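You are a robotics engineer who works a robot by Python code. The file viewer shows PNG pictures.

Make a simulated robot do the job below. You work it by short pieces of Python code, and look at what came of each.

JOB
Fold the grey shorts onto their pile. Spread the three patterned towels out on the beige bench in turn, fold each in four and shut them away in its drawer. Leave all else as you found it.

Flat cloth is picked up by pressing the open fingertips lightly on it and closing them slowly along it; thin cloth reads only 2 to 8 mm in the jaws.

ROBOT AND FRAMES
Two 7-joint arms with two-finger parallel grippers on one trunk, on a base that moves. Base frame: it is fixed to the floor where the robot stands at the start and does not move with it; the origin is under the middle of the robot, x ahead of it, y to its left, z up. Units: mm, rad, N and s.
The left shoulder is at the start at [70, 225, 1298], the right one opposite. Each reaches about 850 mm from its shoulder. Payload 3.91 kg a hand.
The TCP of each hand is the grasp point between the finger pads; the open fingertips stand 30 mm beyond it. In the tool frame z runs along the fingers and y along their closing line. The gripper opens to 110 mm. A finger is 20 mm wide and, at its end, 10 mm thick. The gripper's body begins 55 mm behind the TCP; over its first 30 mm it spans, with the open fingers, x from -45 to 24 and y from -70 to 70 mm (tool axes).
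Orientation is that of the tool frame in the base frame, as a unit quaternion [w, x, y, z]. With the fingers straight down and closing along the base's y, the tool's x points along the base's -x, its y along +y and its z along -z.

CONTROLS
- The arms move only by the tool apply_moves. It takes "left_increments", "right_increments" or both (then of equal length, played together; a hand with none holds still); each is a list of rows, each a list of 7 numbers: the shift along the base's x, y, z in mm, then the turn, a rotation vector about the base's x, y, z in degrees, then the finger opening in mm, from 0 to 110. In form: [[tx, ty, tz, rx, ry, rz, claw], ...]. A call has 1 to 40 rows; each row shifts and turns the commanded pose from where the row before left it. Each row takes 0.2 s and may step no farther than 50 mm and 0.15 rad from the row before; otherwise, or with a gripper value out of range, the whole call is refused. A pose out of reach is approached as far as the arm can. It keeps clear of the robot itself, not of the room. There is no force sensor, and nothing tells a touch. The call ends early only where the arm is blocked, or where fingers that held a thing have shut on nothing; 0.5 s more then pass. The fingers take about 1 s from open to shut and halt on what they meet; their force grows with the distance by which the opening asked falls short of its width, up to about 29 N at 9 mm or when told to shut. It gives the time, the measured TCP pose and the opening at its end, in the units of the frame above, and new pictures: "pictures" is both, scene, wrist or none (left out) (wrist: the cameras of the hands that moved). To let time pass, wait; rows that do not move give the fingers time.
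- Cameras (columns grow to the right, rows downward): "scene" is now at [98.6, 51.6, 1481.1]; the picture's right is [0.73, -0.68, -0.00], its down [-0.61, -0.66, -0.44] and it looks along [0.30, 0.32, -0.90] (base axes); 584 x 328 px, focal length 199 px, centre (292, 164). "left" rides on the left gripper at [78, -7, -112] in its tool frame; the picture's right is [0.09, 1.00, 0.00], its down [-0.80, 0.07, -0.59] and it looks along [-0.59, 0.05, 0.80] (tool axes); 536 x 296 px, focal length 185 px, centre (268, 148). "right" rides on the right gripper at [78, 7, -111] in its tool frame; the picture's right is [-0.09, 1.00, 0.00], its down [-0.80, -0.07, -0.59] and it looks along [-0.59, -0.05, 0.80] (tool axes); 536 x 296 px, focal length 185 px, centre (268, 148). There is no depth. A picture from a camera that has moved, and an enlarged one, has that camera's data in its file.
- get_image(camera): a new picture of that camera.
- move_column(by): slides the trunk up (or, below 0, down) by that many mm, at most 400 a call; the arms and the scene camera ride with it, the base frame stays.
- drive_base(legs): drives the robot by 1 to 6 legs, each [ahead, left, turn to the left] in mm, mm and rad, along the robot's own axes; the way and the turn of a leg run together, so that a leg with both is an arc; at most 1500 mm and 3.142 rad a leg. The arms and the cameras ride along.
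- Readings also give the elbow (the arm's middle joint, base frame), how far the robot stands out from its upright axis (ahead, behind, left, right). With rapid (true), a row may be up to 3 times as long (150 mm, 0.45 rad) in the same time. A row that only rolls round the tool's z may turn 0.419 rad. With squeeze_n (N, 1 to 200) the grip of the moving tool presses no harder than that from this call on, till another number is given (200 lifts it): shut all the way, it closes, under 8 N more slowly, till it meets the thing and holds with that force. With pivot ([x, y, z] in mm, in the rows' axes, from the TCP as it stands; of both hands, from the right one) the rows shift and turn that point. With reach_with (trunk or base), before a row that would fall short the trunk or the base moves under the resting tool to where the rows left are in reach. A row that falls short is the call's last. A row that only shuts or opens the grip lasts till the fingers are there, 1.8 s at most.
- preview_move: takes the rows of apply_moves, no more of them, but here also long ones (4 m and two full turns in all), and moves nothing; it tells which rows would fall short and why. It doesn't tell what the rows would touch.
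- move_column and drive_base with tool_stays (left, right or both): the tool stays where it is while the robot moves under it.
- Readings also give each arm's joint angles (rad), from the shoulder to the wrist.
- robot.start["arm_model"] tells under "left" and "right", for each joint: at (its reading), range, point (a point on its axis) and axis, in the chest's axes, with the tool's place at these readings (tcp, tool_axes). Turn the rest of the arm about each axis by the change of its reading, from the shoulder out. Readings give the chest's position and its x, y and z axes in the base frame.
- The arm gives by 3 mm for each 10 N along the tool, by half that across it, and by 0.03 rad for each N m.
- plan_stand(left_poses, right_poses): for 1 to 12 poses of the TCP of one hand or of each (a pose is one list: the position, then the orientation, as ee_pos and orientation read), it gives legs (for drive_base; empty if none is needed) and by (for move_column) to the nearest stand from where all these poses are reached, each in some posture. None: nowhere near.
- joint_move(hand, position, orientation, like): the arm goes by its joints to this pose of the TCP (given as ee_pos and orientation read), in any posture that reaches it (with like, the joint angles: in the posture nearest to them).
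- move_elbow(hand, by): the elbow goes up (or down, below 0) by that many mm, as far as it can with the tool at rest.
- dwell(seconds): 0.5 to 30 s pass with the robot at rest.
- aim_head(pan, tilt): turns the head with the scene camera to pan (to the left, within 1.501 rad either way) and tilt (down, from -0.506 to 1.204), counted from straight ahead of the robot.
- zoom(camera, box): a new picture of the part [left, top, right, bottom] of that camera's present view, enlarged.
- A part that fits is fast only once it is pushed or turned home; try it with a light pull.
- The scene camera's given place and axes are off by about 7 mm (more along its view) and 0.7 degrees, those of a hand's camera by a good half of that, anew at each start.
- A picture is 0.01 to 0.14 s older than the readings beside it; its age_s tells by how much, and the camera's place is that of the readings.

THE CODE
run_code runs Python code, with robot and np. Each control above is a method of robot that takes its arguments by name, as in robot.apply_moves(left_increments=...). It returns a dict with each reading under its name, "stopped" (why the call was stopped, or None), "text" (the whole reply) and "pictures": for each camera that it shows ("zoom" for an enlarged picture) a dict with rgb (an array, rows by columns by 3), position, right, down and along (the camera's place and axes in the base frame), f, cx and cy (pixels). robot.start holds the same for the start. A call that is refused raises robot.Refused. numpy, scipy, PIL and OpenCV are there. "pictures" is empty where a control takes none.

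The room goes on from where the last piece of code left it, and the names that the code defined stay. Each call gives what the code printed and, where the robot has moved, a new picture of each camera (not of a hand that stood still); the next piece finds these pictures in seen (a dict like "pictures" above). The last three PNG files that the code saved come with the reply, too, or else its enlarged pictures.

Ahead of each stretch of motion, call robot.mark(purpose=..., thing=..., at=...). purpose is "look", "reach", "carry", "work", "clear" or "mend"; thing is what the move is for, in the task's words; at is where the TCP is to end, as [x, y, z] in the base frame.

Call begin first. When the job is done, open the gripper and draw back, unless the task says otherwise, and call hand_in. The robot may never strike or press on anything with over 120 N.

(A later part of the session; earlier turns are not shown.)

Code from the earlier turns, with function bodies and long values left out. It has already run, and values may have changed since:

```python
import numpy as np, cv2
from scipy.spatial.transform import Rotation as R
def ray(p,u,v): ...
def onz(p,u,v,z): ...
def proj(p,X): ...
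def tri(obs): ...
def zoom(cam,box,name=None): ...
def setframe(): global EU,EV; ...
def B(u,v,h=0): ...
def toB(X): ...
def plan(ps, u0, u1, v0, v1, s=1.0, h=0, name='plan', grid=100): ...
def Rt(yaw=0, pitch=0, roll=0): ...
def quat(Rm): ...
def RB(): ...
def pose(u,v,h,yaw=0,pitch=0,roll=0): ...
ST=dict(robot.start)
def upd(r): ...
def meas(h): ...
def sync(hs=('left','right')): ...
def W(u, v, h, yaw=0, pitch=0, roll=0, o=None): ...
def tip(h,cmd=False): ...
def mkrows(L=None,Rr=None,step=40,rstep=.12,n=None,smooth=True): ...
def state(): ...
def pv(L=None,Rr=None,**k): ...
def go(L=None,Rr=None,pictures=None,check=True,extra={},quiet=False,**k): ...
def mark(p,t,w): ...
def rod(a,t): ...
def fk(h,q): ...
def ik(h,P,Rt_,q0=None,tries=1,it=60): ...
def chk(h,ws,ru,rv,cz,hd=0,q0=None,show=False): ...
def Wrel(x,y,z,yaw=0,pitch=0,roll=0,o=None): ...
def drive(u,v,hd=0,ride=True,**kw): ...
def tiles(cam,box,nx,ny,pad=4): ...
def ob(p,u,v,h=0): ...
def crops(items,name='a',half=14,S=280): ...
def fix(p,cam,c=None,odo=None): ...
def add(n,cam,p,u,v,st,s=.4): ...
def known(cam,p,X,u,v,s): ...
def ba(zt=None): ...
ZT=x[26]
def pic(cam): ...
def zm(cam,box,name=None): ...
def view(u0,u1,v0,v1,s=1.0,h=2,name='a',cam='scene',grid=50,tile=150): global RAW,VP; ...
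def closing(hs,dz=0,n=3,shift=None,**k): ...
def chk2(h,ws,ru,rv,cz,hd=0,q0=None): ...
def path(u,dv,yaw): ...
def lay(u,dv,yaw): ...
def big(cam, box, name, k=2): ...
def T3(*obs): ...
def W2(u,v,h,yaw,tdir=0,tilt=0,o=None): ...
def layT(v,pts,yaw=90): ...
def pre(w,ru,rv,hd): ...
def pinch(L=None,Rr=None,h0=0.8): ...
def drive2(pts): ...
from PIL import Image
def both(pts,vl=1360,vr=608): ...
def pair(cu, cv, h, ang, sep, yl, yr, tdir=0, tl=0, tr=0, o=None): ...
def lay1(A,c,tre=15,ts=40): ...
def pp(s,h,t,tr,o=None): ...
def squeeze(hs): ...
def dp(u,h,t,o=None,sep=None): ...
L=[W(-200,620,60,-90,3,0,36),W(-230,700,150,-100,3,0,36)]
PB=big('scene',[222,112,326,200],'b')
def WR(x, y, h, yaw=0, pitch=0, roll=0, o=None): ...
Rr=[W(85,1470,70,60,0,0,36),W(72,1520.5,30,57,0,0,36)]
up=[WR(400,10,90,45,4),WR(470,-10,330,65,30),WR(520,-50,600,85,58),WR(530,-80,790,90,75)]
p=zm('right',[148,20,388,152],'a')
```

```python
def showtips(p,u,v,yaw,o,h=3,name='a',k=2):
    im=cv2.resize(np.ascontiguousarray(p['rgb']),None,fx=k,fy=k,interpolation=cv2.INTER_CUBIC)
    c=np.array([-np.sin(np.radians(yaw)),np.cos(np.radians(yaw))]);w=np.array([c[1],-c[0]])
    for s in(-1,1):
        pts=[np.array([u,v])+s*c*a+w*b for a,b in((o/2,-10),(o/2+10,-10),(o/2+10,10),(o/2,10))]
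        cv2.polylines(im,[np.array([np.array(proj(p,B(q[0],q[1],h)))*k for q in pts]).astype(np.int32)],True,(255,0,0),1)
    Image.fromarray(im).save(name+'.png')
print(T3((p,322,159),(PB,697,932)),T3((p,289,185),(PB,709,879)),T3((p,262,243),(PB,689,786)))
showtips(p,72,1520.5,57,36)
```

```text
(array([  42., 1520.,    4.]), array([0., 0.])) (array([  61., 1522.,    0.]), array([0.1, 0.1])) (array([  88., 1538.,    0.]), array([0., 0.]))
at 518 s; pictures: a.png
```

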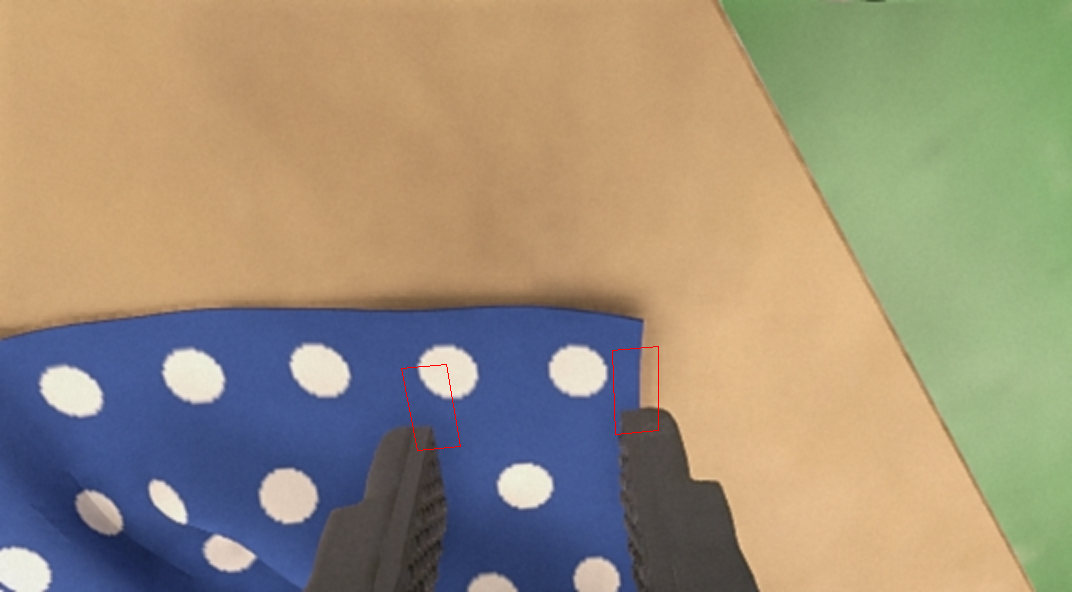

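```python
pinch(Rr=(73,1520,57,36),h0=0.8)
p=zm('right',[148,20,388,152],'a')
```

```text
left tip [ -65.4 1767.8  150. ] cmd [ -65.2 1765.   151. ] open 36.2 q [1.58, 1.42, -1.81, 2.37, -1.37, -0.21, 0.75] elb [-308.2 1932.6  493.4]
right tip [  74.6 1521.9    3. ] cmd [  73.  1520.     0.8] open 2.6 q [1.32, 0.13, -1.96, 1.53, -1.14, -0.23, 2.27] elb [ 127.8 1265.7  417.4]
robot [-290.1 1399.9] 0.297 chest z 1296.5 t 521.4 stopped None
at 521 s; pictures: scene, right, a.png
```

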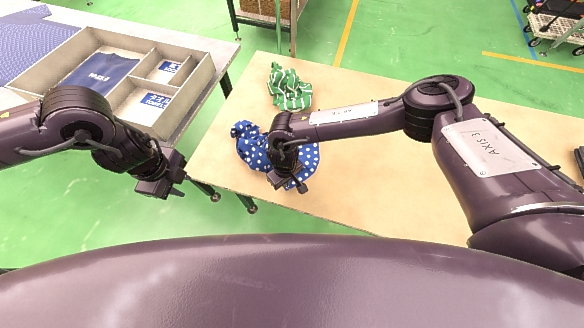

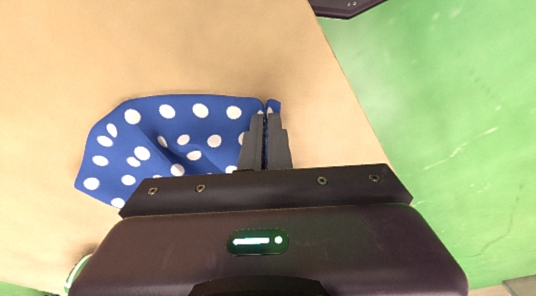

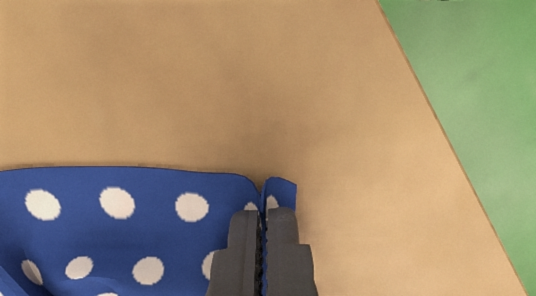

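```python
up=[WR(395,12,80,44,4),WR(465,-5,330,65,30),WR(515,-50,600,85,58),WR(525,-80,800,90,75)]
mark('work','blue dotted towel',up[-1]);go(None,up,step=44)
PG1=big('scene',[255,52,335,120],'b')
pb=big('scene',[230,0,450,190],'a')
```

```text
left tip [ -65.  1767.9  149.8] cmd [ -65.2 1765.   151. ] open 36.2 q [1.58, 1.42, -1.81, 2.37, -1.37, -0.21, 0.75] elb [-308.2 1932.6  493.4]
right tip [ 237.8 1479.   799.6] cmd [ 235.4 1476.9  800. ] open 2.4 q [2.98, 0.38, -1.91, 1.6, -1.26, 0.08, 1.22] elb [ -77.  1127.9  778.4]
robot [-290.1 1399.9] 0.297 chest z 1296.4 t 526.0 stopped None
at 532 s; pictures: scene, right, b.png, a.png
```

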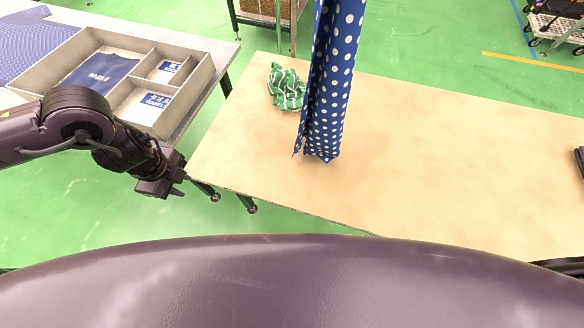

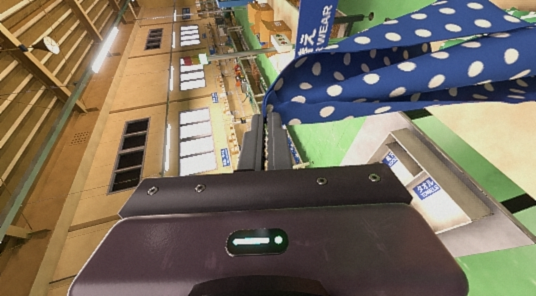

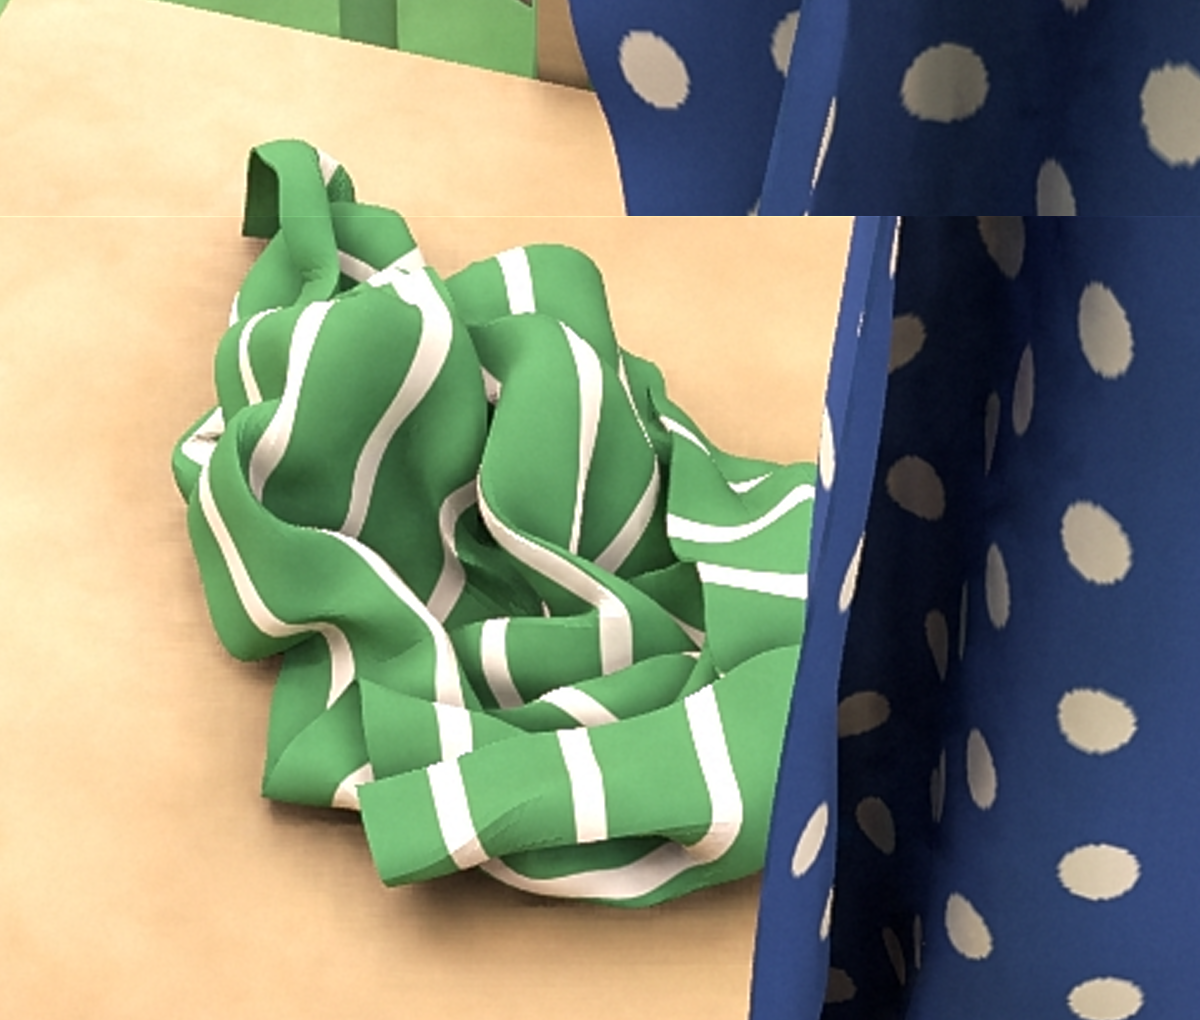

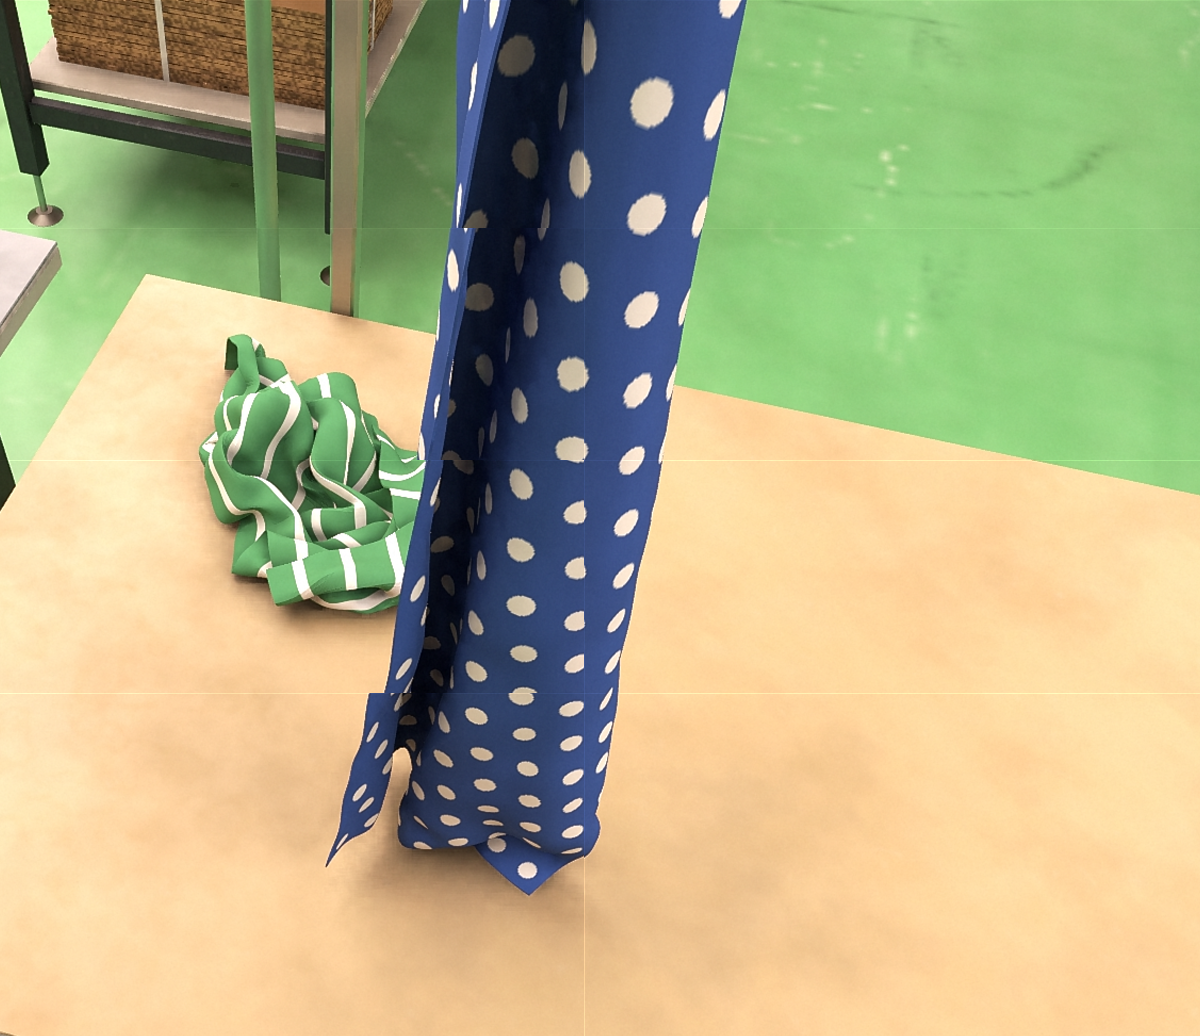

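```python
import time
pb=zm('scene',[262,110,362,172],'a');pl=pic('left')
Image.fromarray(cv2.resize(pl['rgb'],None,fx=2,fy=2,interpolation=cv2.INTER_CUBIC)).save('b.png')
pr=big('right',[250,0,536,140],'c')
print(np.round(toB(pb['position'])),np.round(toB(pl['position'])))
```

```text
[-167. 1431.  677.] [ -89. 1846.  289.]
at 532 s; pictures: a.png, b.png, c.png
```

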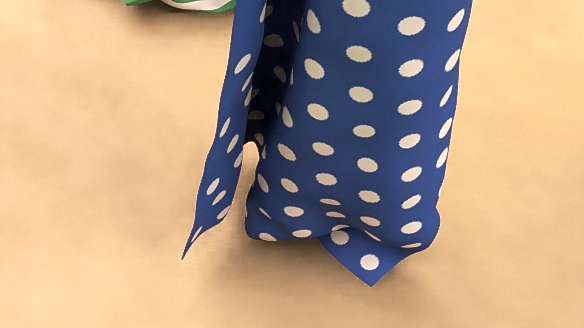

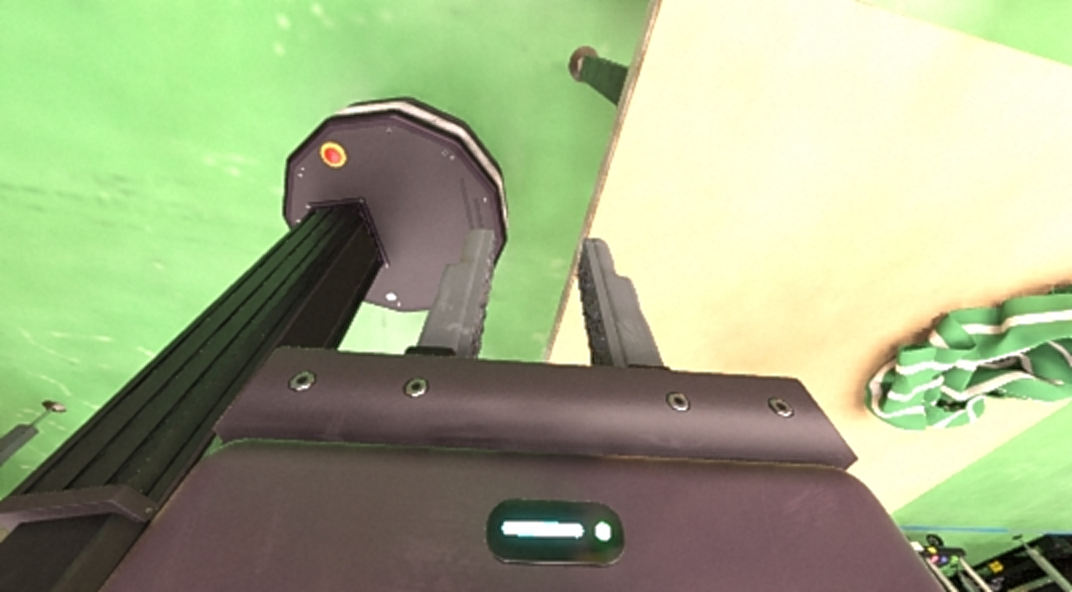

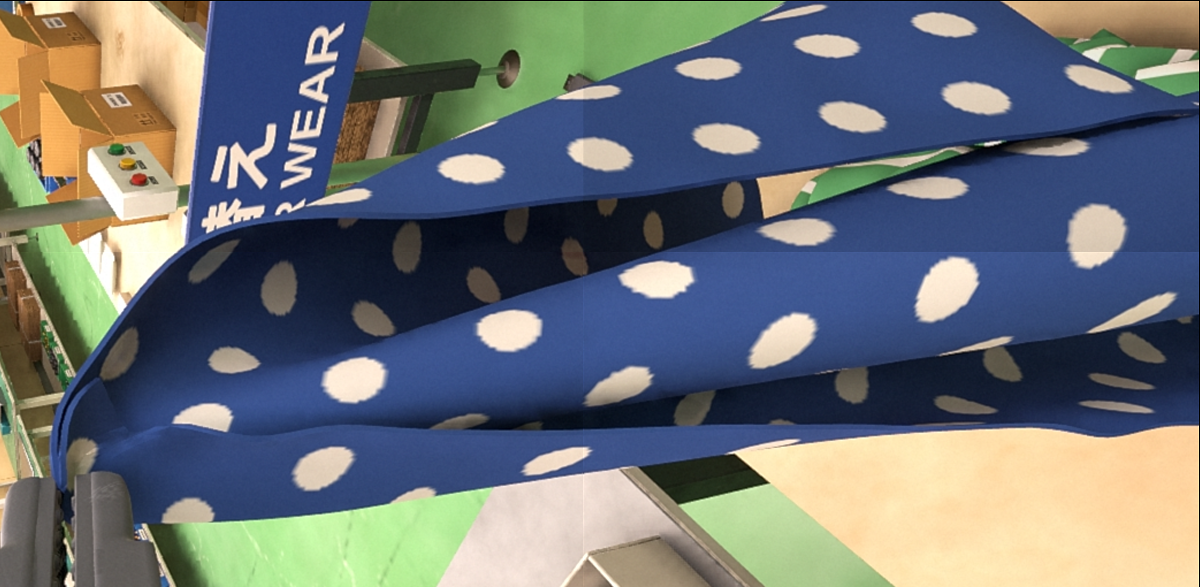

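```python
Rr=[WR(525,-150,768,90,75),WR(522,-275,650,90,66)]
L=[WR(360,250,140,-100,3,0,36),WR(430,150,120,-95,3,0,36)]
mark('work','blue dotted towel',Rr[-1]);go(L,Rr,step=28)
view(60,400,1250,1680,s=2.4,name='a',tile=98);pl=pic('left');pb=big('scene',[250,40,450,190],'b')
```

```text
left tip [  77.8 1670.2  119.6] cmd [  77.3 1669.   120. ] open 36.2 q [1.54, 0.74, -1.82, 1.93, -1.3, -0.16, 1.09] elb [-115.1 1880.8  487.4]
right tip [ 291.4 1290.   649.7] cmd [ 289.5 1289.5  650. ] open 2.4 q [2.81, 1.13, -1.86, 2.07, -1.36, -0.07, 0.93] elb [-28.2 966.5 634.4]
robot [-290.1 1399.9] 0.297 chest z 1296.9 t 535.0 stopped None
at 539 s; pictures: scene, right, left, a.png, b.png
```

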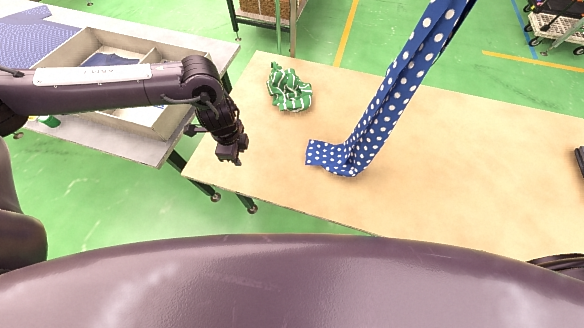

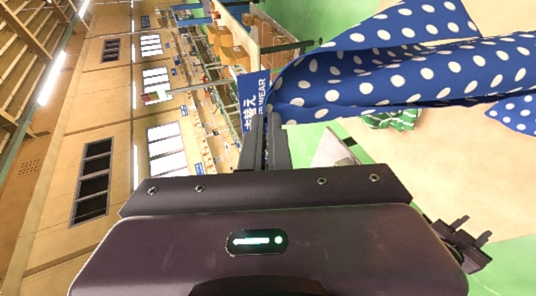

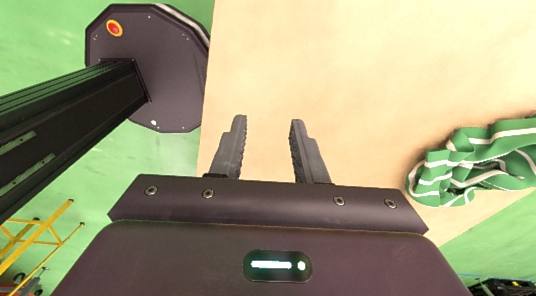

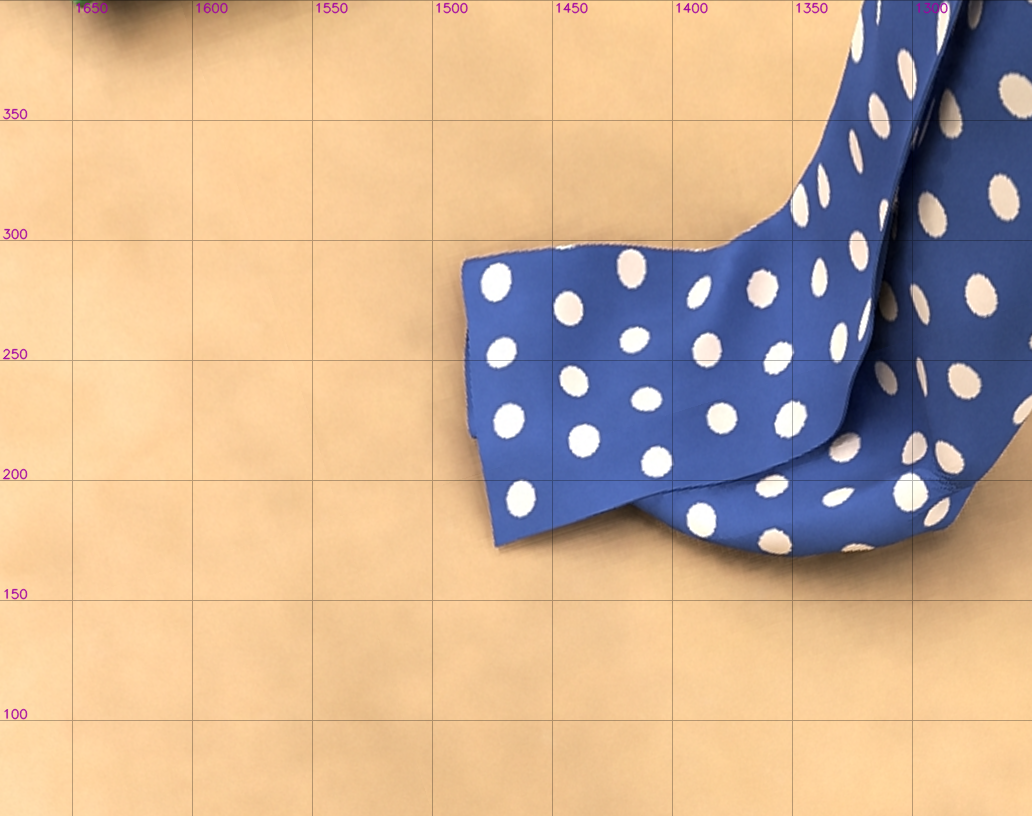

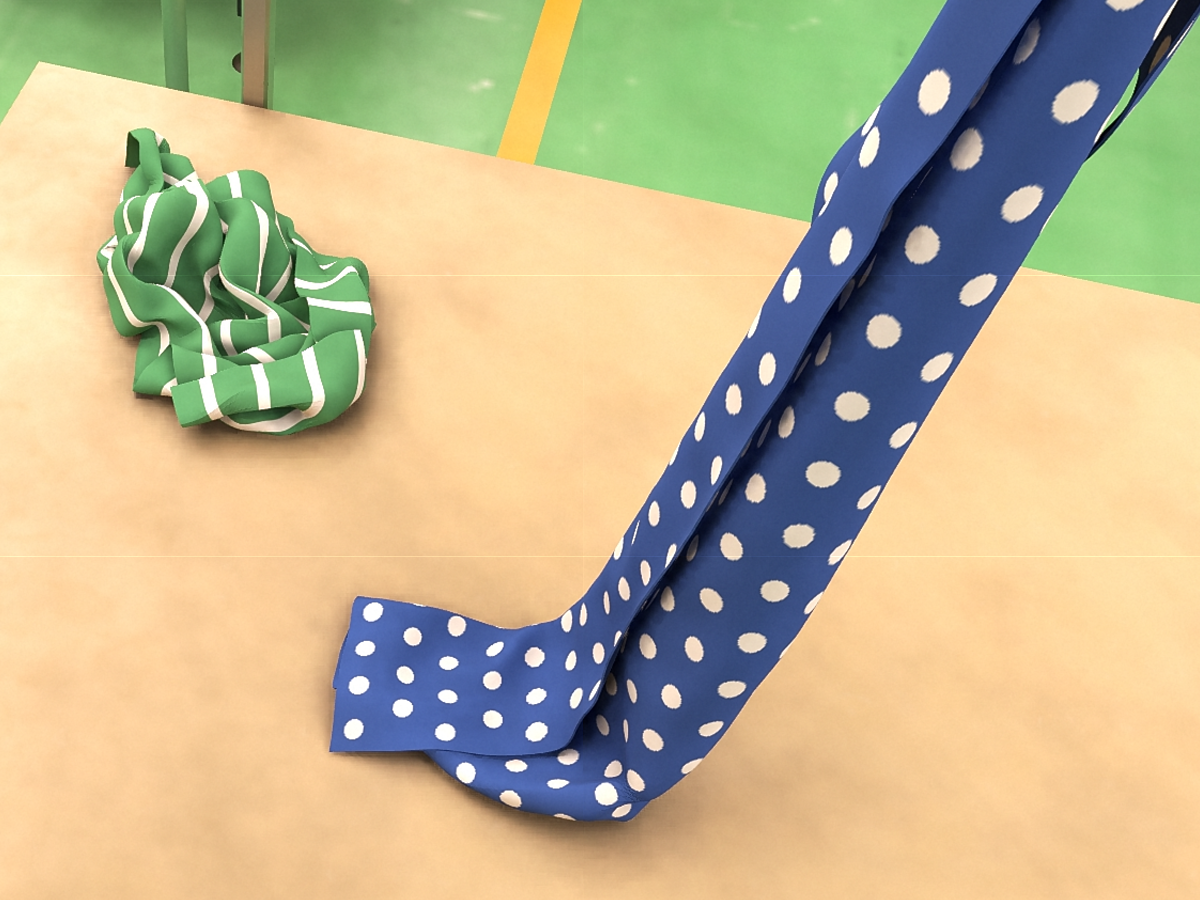

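```python
PB2=big('scene',[296,132,356,180],'c')
L=[W(150,1540,85,-80,2,0,30),W(186,1466,50,-76,0,0,30)]
mark('reach','blue dotted towel',W(192,1462,2,-76));go(L,None)
pl=zm('left',[168,40,368,152],'a');Image.fromarray(cv2.resize(pl['rgb'],None,fx=2,fy=2,interpolation=cv2.INTER_CUBIC)).save('a.png')
```

```text
left tip [ 186.8 1467.6   49. ] cmd [ 186. 1466.   50.] open 30.1 q [1.41, -0.09, -1.9, 1.11, -1.22, -0.02, 1.18] elb [   7.9 1672.4  444.4]
right tip [ 291.4 1290.6  649.8] cmd [ 289.5 1289.5  650. ] open 2.4 q [2.81, 1.12, -1.86, 2.08, -1.36, -0.07, 0.94] elb [-28.  967.5 635.4]
robot [-290.1 1399.9] 0.297 chest z 1296.8 t 540.8 stopped None
at 542 s; pictures: scene, left, c.png, a.png
```

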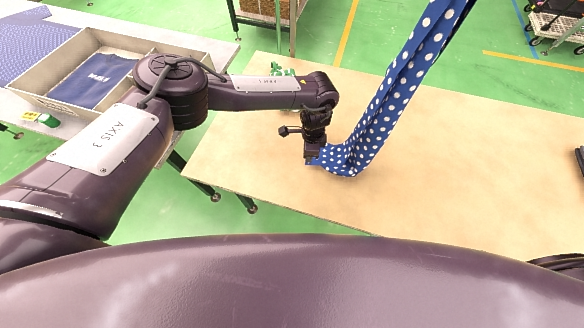

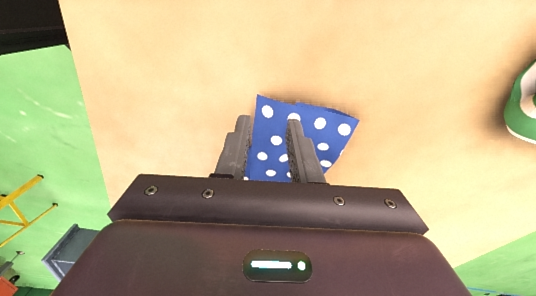

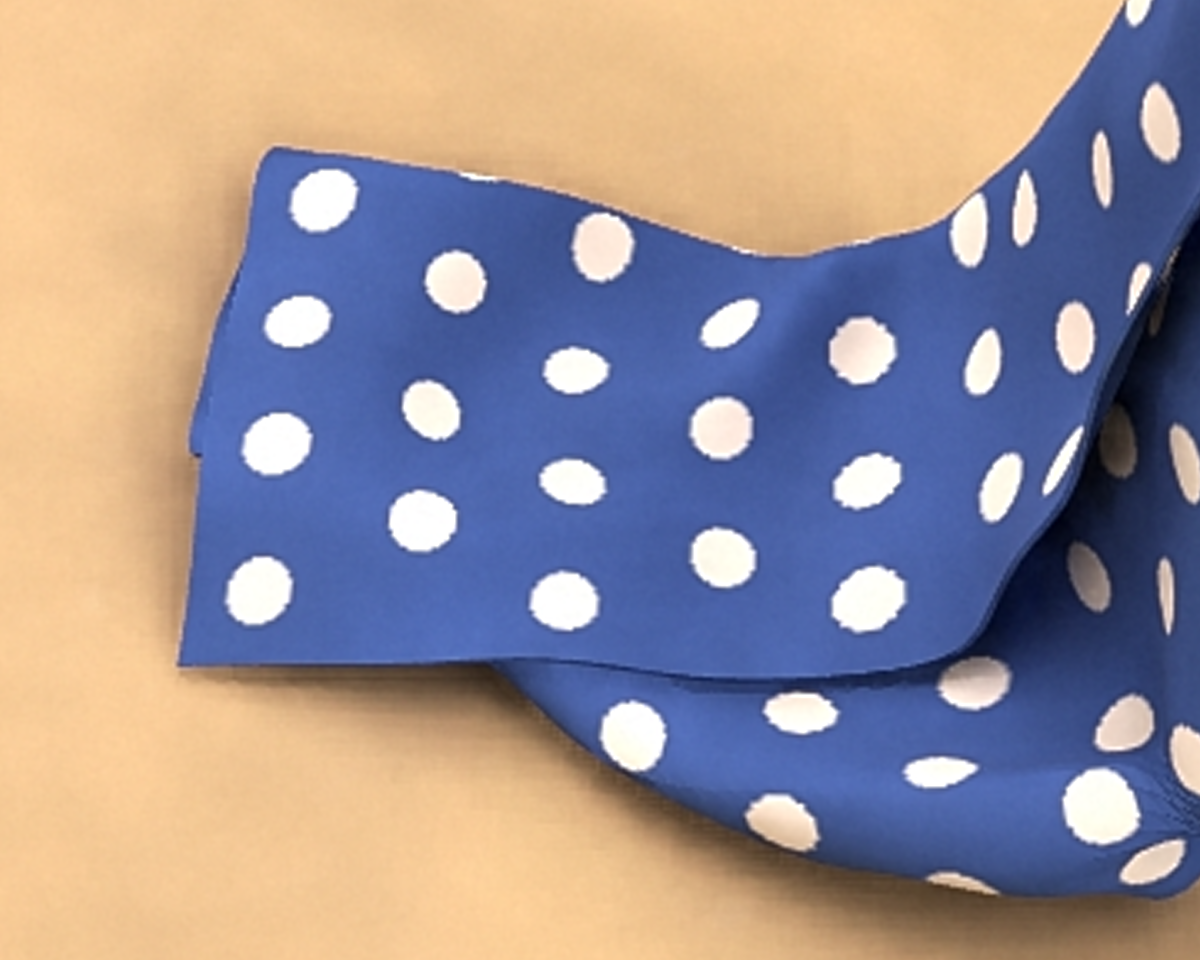

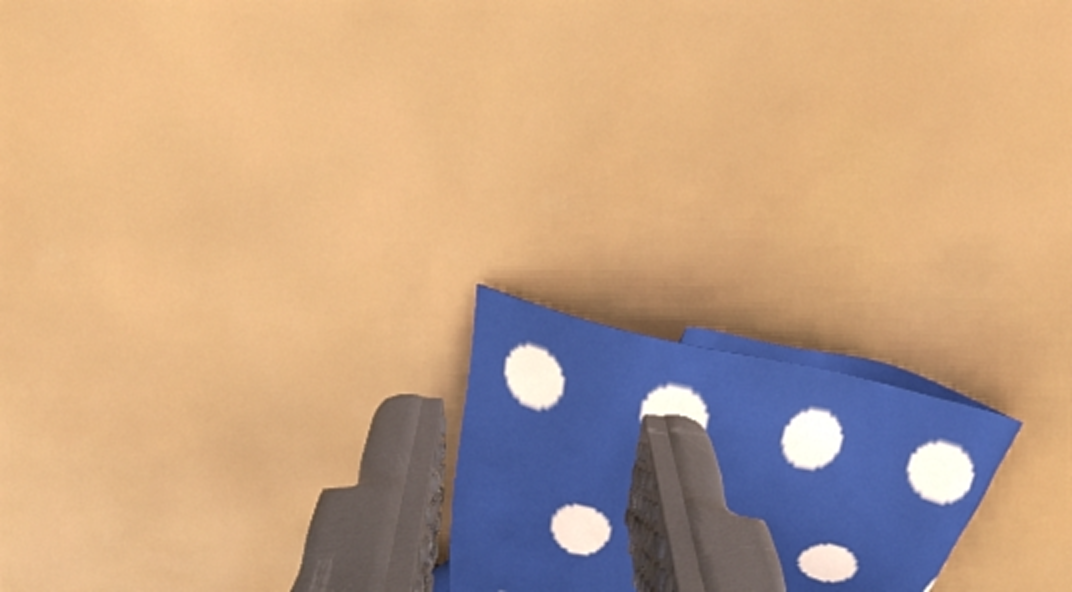

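```python
for n,a,b in(('corner',(179,665),(478,285)),('dot1',(259,591),(535,376)),('dot2',(277,442),(674,414)),('dot3',(298,321),(812,438)),('dot4',(324,199),(940,472)),('row2',(423,520),(581,529)),('pleat',(192,454),(686,327)),('pleat2',(494,662),(447,566))):
    print(n,T3((PB2,*a),(pl,b[0]/2,b[1]/2)))
showtips(pl,190,1464,-76,26,h=3,name='a')
```

```text
corner (array([ 174., 1474.,   -1.]), array([0.2, 0.2]))
dot1 (array([ 189., 1463.,    7.]), array([0.1, 0.1]))
dot2 (array([ 217., 1467.,   16.]), array([0.4, 0.4]))
dot3 (array([ 246., 1470.,   13.]), array([0.1, 0.1]))
dot4 (array([ 274., 1472.,   15.]), array([0., 0.]))
row2 (array([ 208., 1436.,   16.]), array([0.2, 0.2]))
pleat (array([ 213., 1483.,    9.]), array([0.1, 0.1]))
pleat2 (array([ 184., 1417.,   14.]), array([0.1, 0.1]))
at 542 s; pictures: a.png
```

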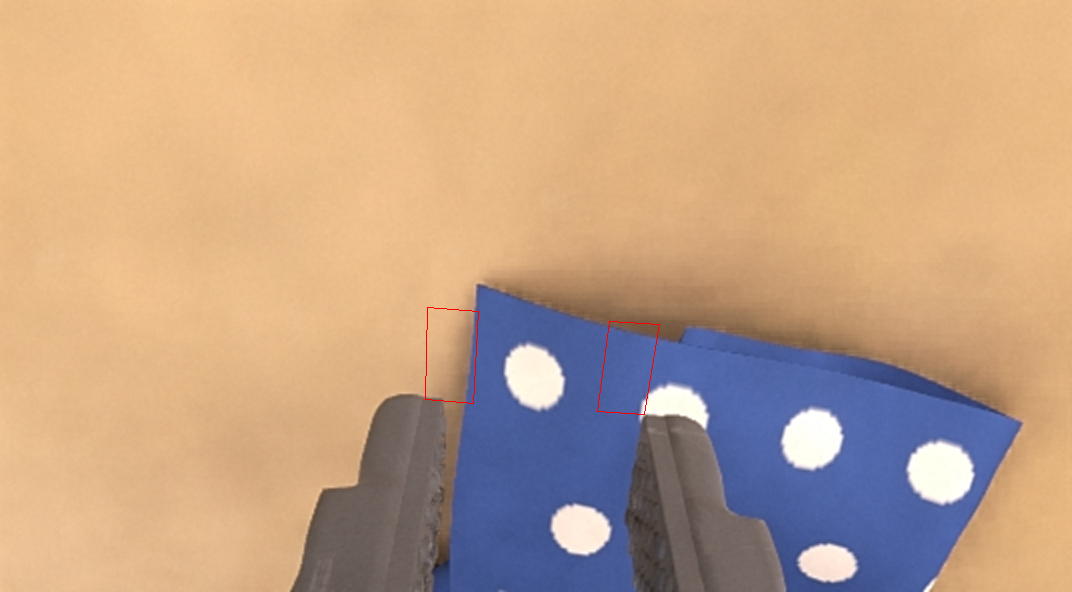

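```python
pinch(L=(194,1464,-80,28),h0=0.8)
pl=zm('left',[188,60,348,150],'a');pb=zm('scene',[296,142,356,180],'b')
```

```text
left tip [ 197.  1464.8    4.4] cmd [ 194.  1464.     0.8] open 0.0 q [1.32, -0.17, -1.97, 0.92, -1.13, 0.01, 1.03] elb [   4.7 1647.5  419.4]
right tip [ 291.3 1289.4  649.8] cmd [ 289.5 1289.5  650. ] open 2.4 q [2.81, 1.12, -1.86, 2.07, -1.36, -0.07, 0.94] elb [-28.2 966.5 635.4]
robot [-290.1 1399.9] 0.297 chest z 1296.8 t 546.9 stopped None
at 547 s; pictures: scene, left, a.png, b.png
```

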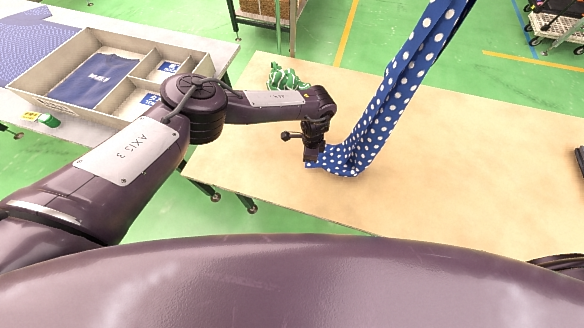

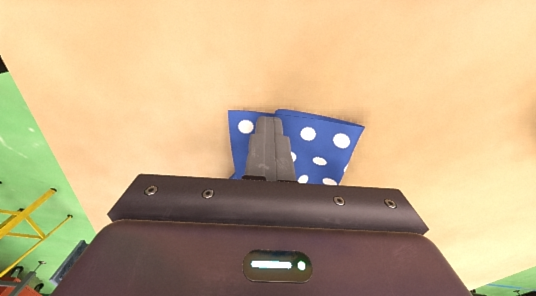

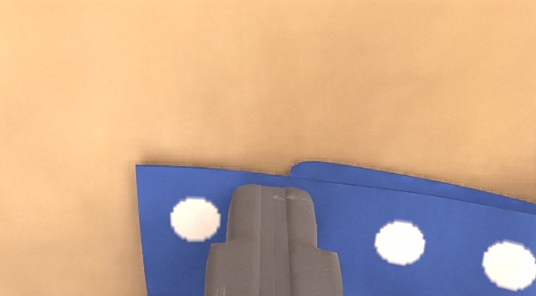

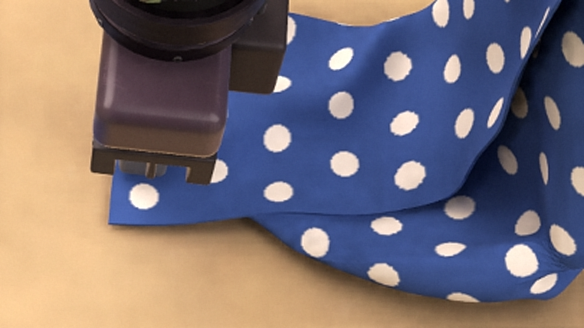

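```python
L=[W(193,1464,16,-80,3,0,3),W(185,1461,22,-80,7,0,30)]
mark('mend','blue dotted towel',W(185,1461,2,-80,7));go(L,None,n=[2,4])
pl=zm('left',[188,60,348,150]);pb=zm('scene',[296,142,356,180],'b')
showtips(pl,184,1459,-80,30,h=3,name='a')
```

```text
left tip [ 185.5 1462.4   21. ] cmd [ 185. 1461.   22.] open 30.4 q [1.36, -0.06, -1.94, 1.2, -1.1, -0.17, 1.16] elb [   3.5 1682.2  429.4]
right tip [ 291.6 1289.3  649.7] cmd [ 289.5 1289.5  650. ] open 2.4 q [2.81, 1.12, -1.86, 2.08, -1.36, -0.07, 0.94] elb [-28.2 966.5 635.4]
robot [-290.1 1399.9] 0.297 chest z 1296.8 t 548.4 stopped None
at 549 s; pictures: scene, left, b.png, a.png
```

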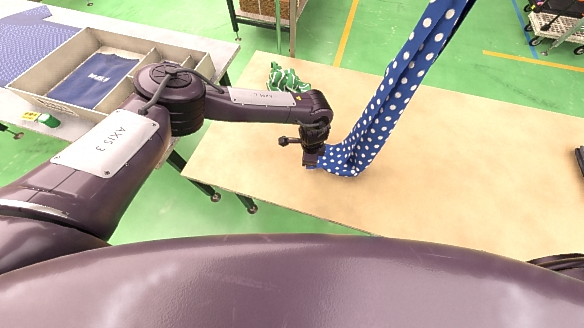

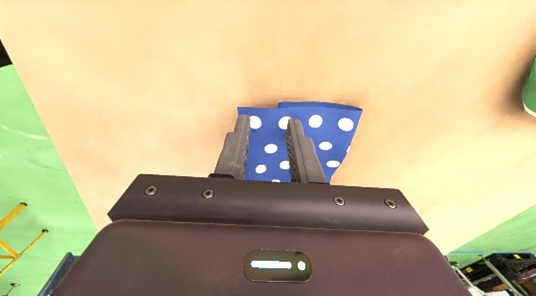

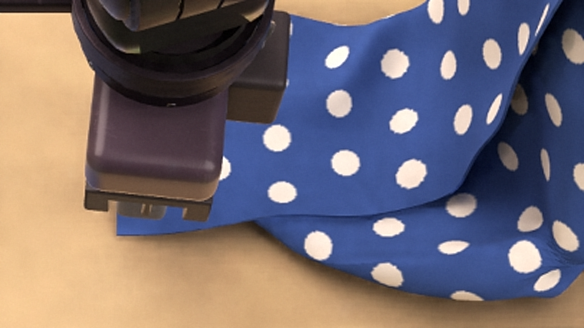

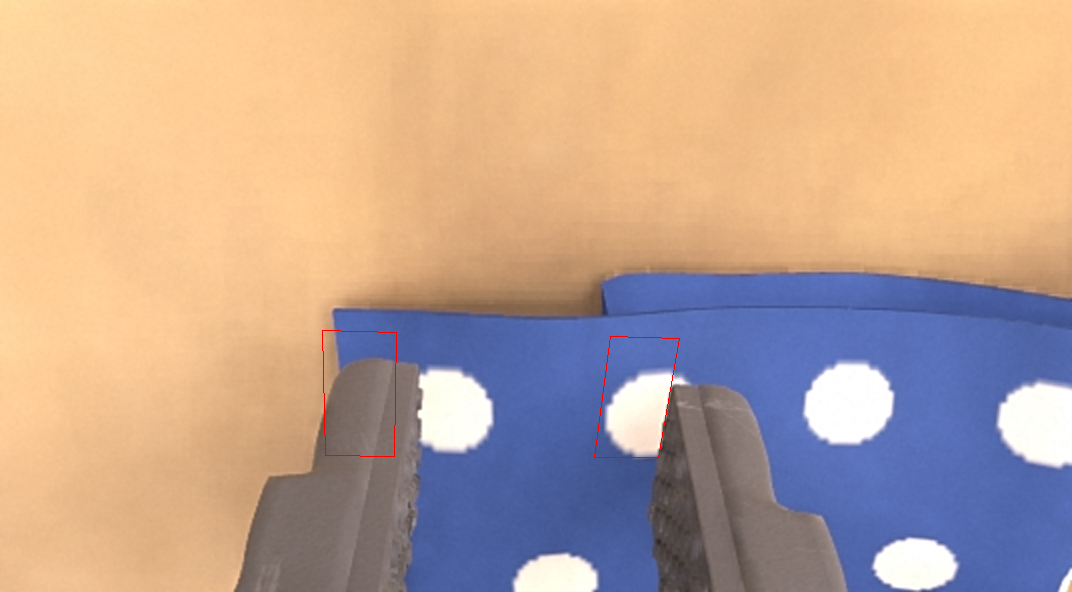

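```python
pinch(L=(181,1458,-80,30,7),h0=1.0)
pl=zm('left',[188,60,348,150],'a');pb=zm('scene',[296,142,356,180],'b')
```

```text
left tip [ 181.7 1458.6    3.6] cmd [ 181. 1458.    2.] open 0.0 q [1.33, -0.09, -1.97, 1.16, -1.06, -0.17, 1.15] elb [   2.1 1674.3  421.4]
right tip [ 291.5 1289.8  649.8] cmd [ 289.5 1289.5  650. ] open 2.4 q [2.81, 1.12, -1.86, 2.07, -1.36, -0.07, 0.94] elb [-27.  967.3 635.4]
robot [-290.1 1399.9] 0.297 chest z 1297.1 t 556.0 stopped None
at 556 s; pictures: scene, left, a.png, b.png
```

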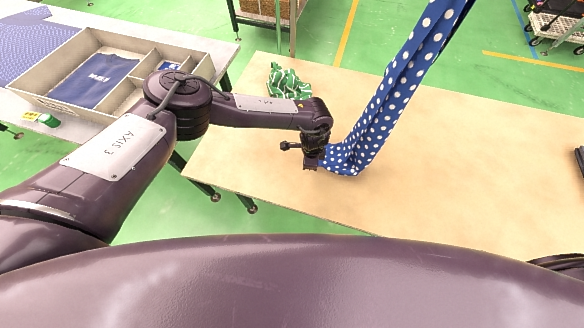

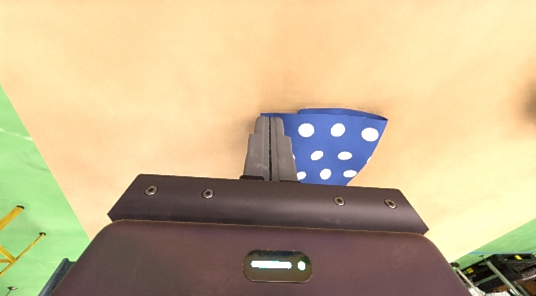

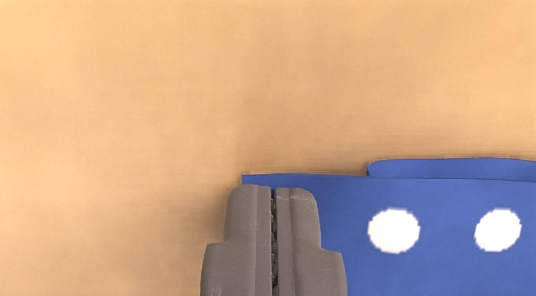

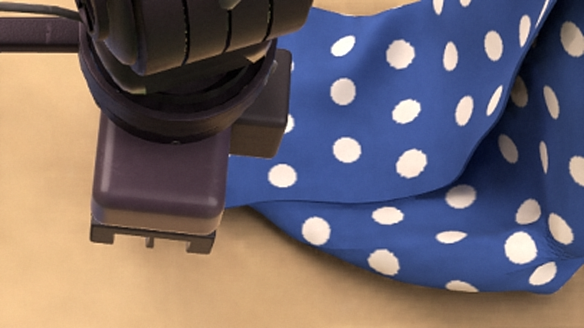

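```python
L=[W(176,1458,1.8,-80,5,0,0),W(128,1456,1.2,-80,2,0,0)]
mark('mend','blue dotted towel',L[-1]);go(L,None,step=[6,12])
pl=zm('left',[188,60,388,172],'a');pb=zm('scene',[290,142,370,187],'b')
```

```text
left tip [ 129.4 1457.     3. ] cmd [ 128.  1456.     1.2] open 0.0 q [1.32, -0.02, -1.95, 1.31, -1.13, -0.19, 1.23] elb [  -2.1 1691.3  416.4]
right tip [ 291.2 1290.   649.9] cmd [ 289.5 1289.5  650. ] open 2.4 q [2.81, 1.12, -1.86, 2.07, -1.36, -0.07, 0.94] elb [-28.2 966.5 635.4]
robot [-290.  1399.8] 0.297 chest z 1297.1 t 557.4 stopped None
at 559 s; pictures: scene, left, a.png, b.png
```

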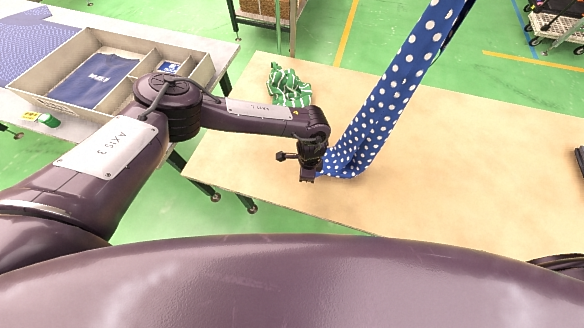

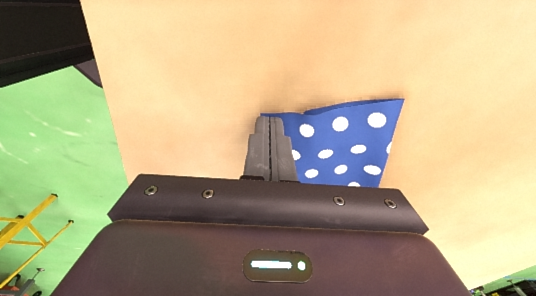

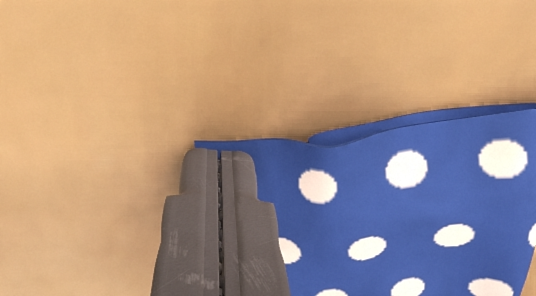

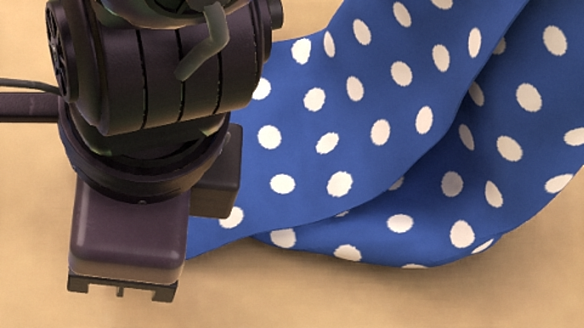

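```python
Rr=[WR(525,-240,690,90,68),WR(540,-130,780,90,75),WR(555,-50,840,90,78)]
L=[W(128,1462,30,-82,4,0,12),WR(410,50,90,-130,40,0,40),WR(400,90,105,180,78,0,56)]
t=pv(L,Rr,rstep=.14)
if 'fall short' not in t:
    mark('mend','blue dotted towel',L[-1]);go(L,Rr,rstep=.14)
```

```text
16 rows: left hand would fall short: row 11, 12, 13, 14, 15, 16 (row 11: the arm would meet the robot's body; short by 6.0 mm and 0.105 rad; another posture of the arm reaches the last pose; with reach_with the robot looks for a place from which the rows are in reach)
at 559 s; pictures: scene
```

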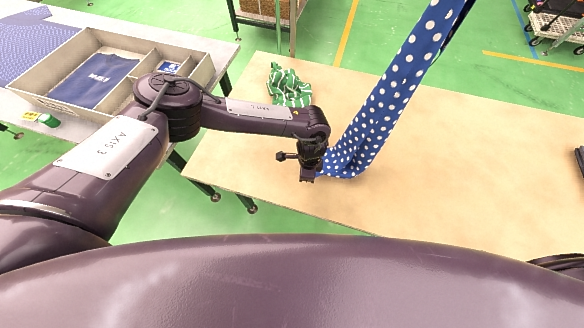

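```python
def rb(x,y):
    X,Y,a=ST['robot x, y, heading'];return toB(np.array([X+x*np.cos(a)-y*np.sin(a),Y+x*np.sin(a)+y*np.cos(a),0]))[:2]
def CP(u,v,h,d,tilt,o=None): return W2(u,v,h,180+d,d,tilt,o)
for dr in(0,-20,-40,-60):
    d=dr+17;e_=np.array([np.cos(np.radians(dr)),np.sin(np.radians(dr))])
    a=rb(*(np.array([520,20])-90*e_));b=rb(*(np.array([520,20])+20*e_))
    L=[W(128,1462,30,-82,4,0,12),W2(a[0]-10,a[1]+40,95,-125,d,40,40),CP(a[0],a[1],105,d,76,56),CP(b[0],b[1],80,d,78,56)]
    print(dr,np.round(a),np.round(b));pv(L,Rr+[None],rstep=.14)
```

```text
0 [ 115. 1545.] [ 221. 1577.]
20 rows: left hand would fall short: row 13, 14, 15, 16 (row 13: joint 5 at its end (1 is at the shoulder); short by 9.0 mm and 0.122 rad; another posture of the arm reaches the last pose; with reach_with the robot looks for a place from which the rows are in reach)
-20 [ 112. 1576.] [ 221. 1570.]
22 rows: every row is in reach
-40 [ 119. 1606.] [ 220. 1563.]
23 rows: every row is in reach
-60 [ 136. 1632.] [ 216. 1557.]
25 rows: every row is in reach
at 559 s; pictures: scene
```

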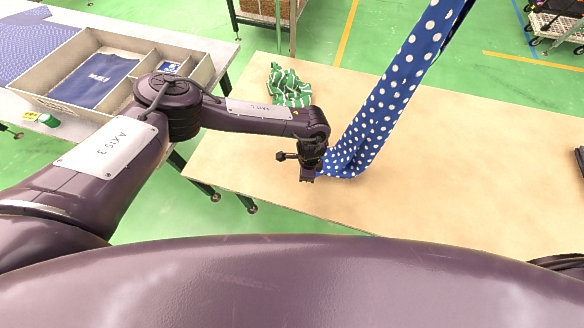

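```python
a=rb(540,-170);b=rb(555,-110)
Rr=[WR(525,-250,690,90,68),W2(a[0],a[1],780,90+9,9,75),W2(b[0],b[1],840,90+0,0,78)]
a=rb(405,50)
L=[W(128,1462,30,-82,4,0,12),W2(a[0]-5,a[1]+15,95,-130,-8,40,40),CP(a[0],a[1],110,-8,76,56)]
t=pv(L,Rr,rstep=.14)
if 'fall short' not in t:
    mark('mend','blue dotted towel',L[-1]);go(L,Rr,rstep=.14)
    pb=big('scene',[260,60,420,200],'a');pl=big('left',[128,0,408,180],'b')
```

```text
19 rows: every row is in reach
left tip [  83.3 1567.8  109.3] cmd [  82.7 1566.1  110. ] open 54.4 q [0.88, 0.64, -2.41, 1.96, 1.47, -0.52, -2.48] elb [-159.3 1847.6  329.4]
right tip [ 274.5 1458.   839.8] cmd [ 273.  1456.9  840. ] open 2.4 q [2.91, 0.15, -1.95, 1.26, -1.46, -0.03, 1.19] elb [ -74.  1199.4  787.4]
robot [-290.1 1399.9] 0.297 chest z 1296.5 t 563.8 stopped None
at 566 s; pictures: scene, right, left, a.png, b.png
```

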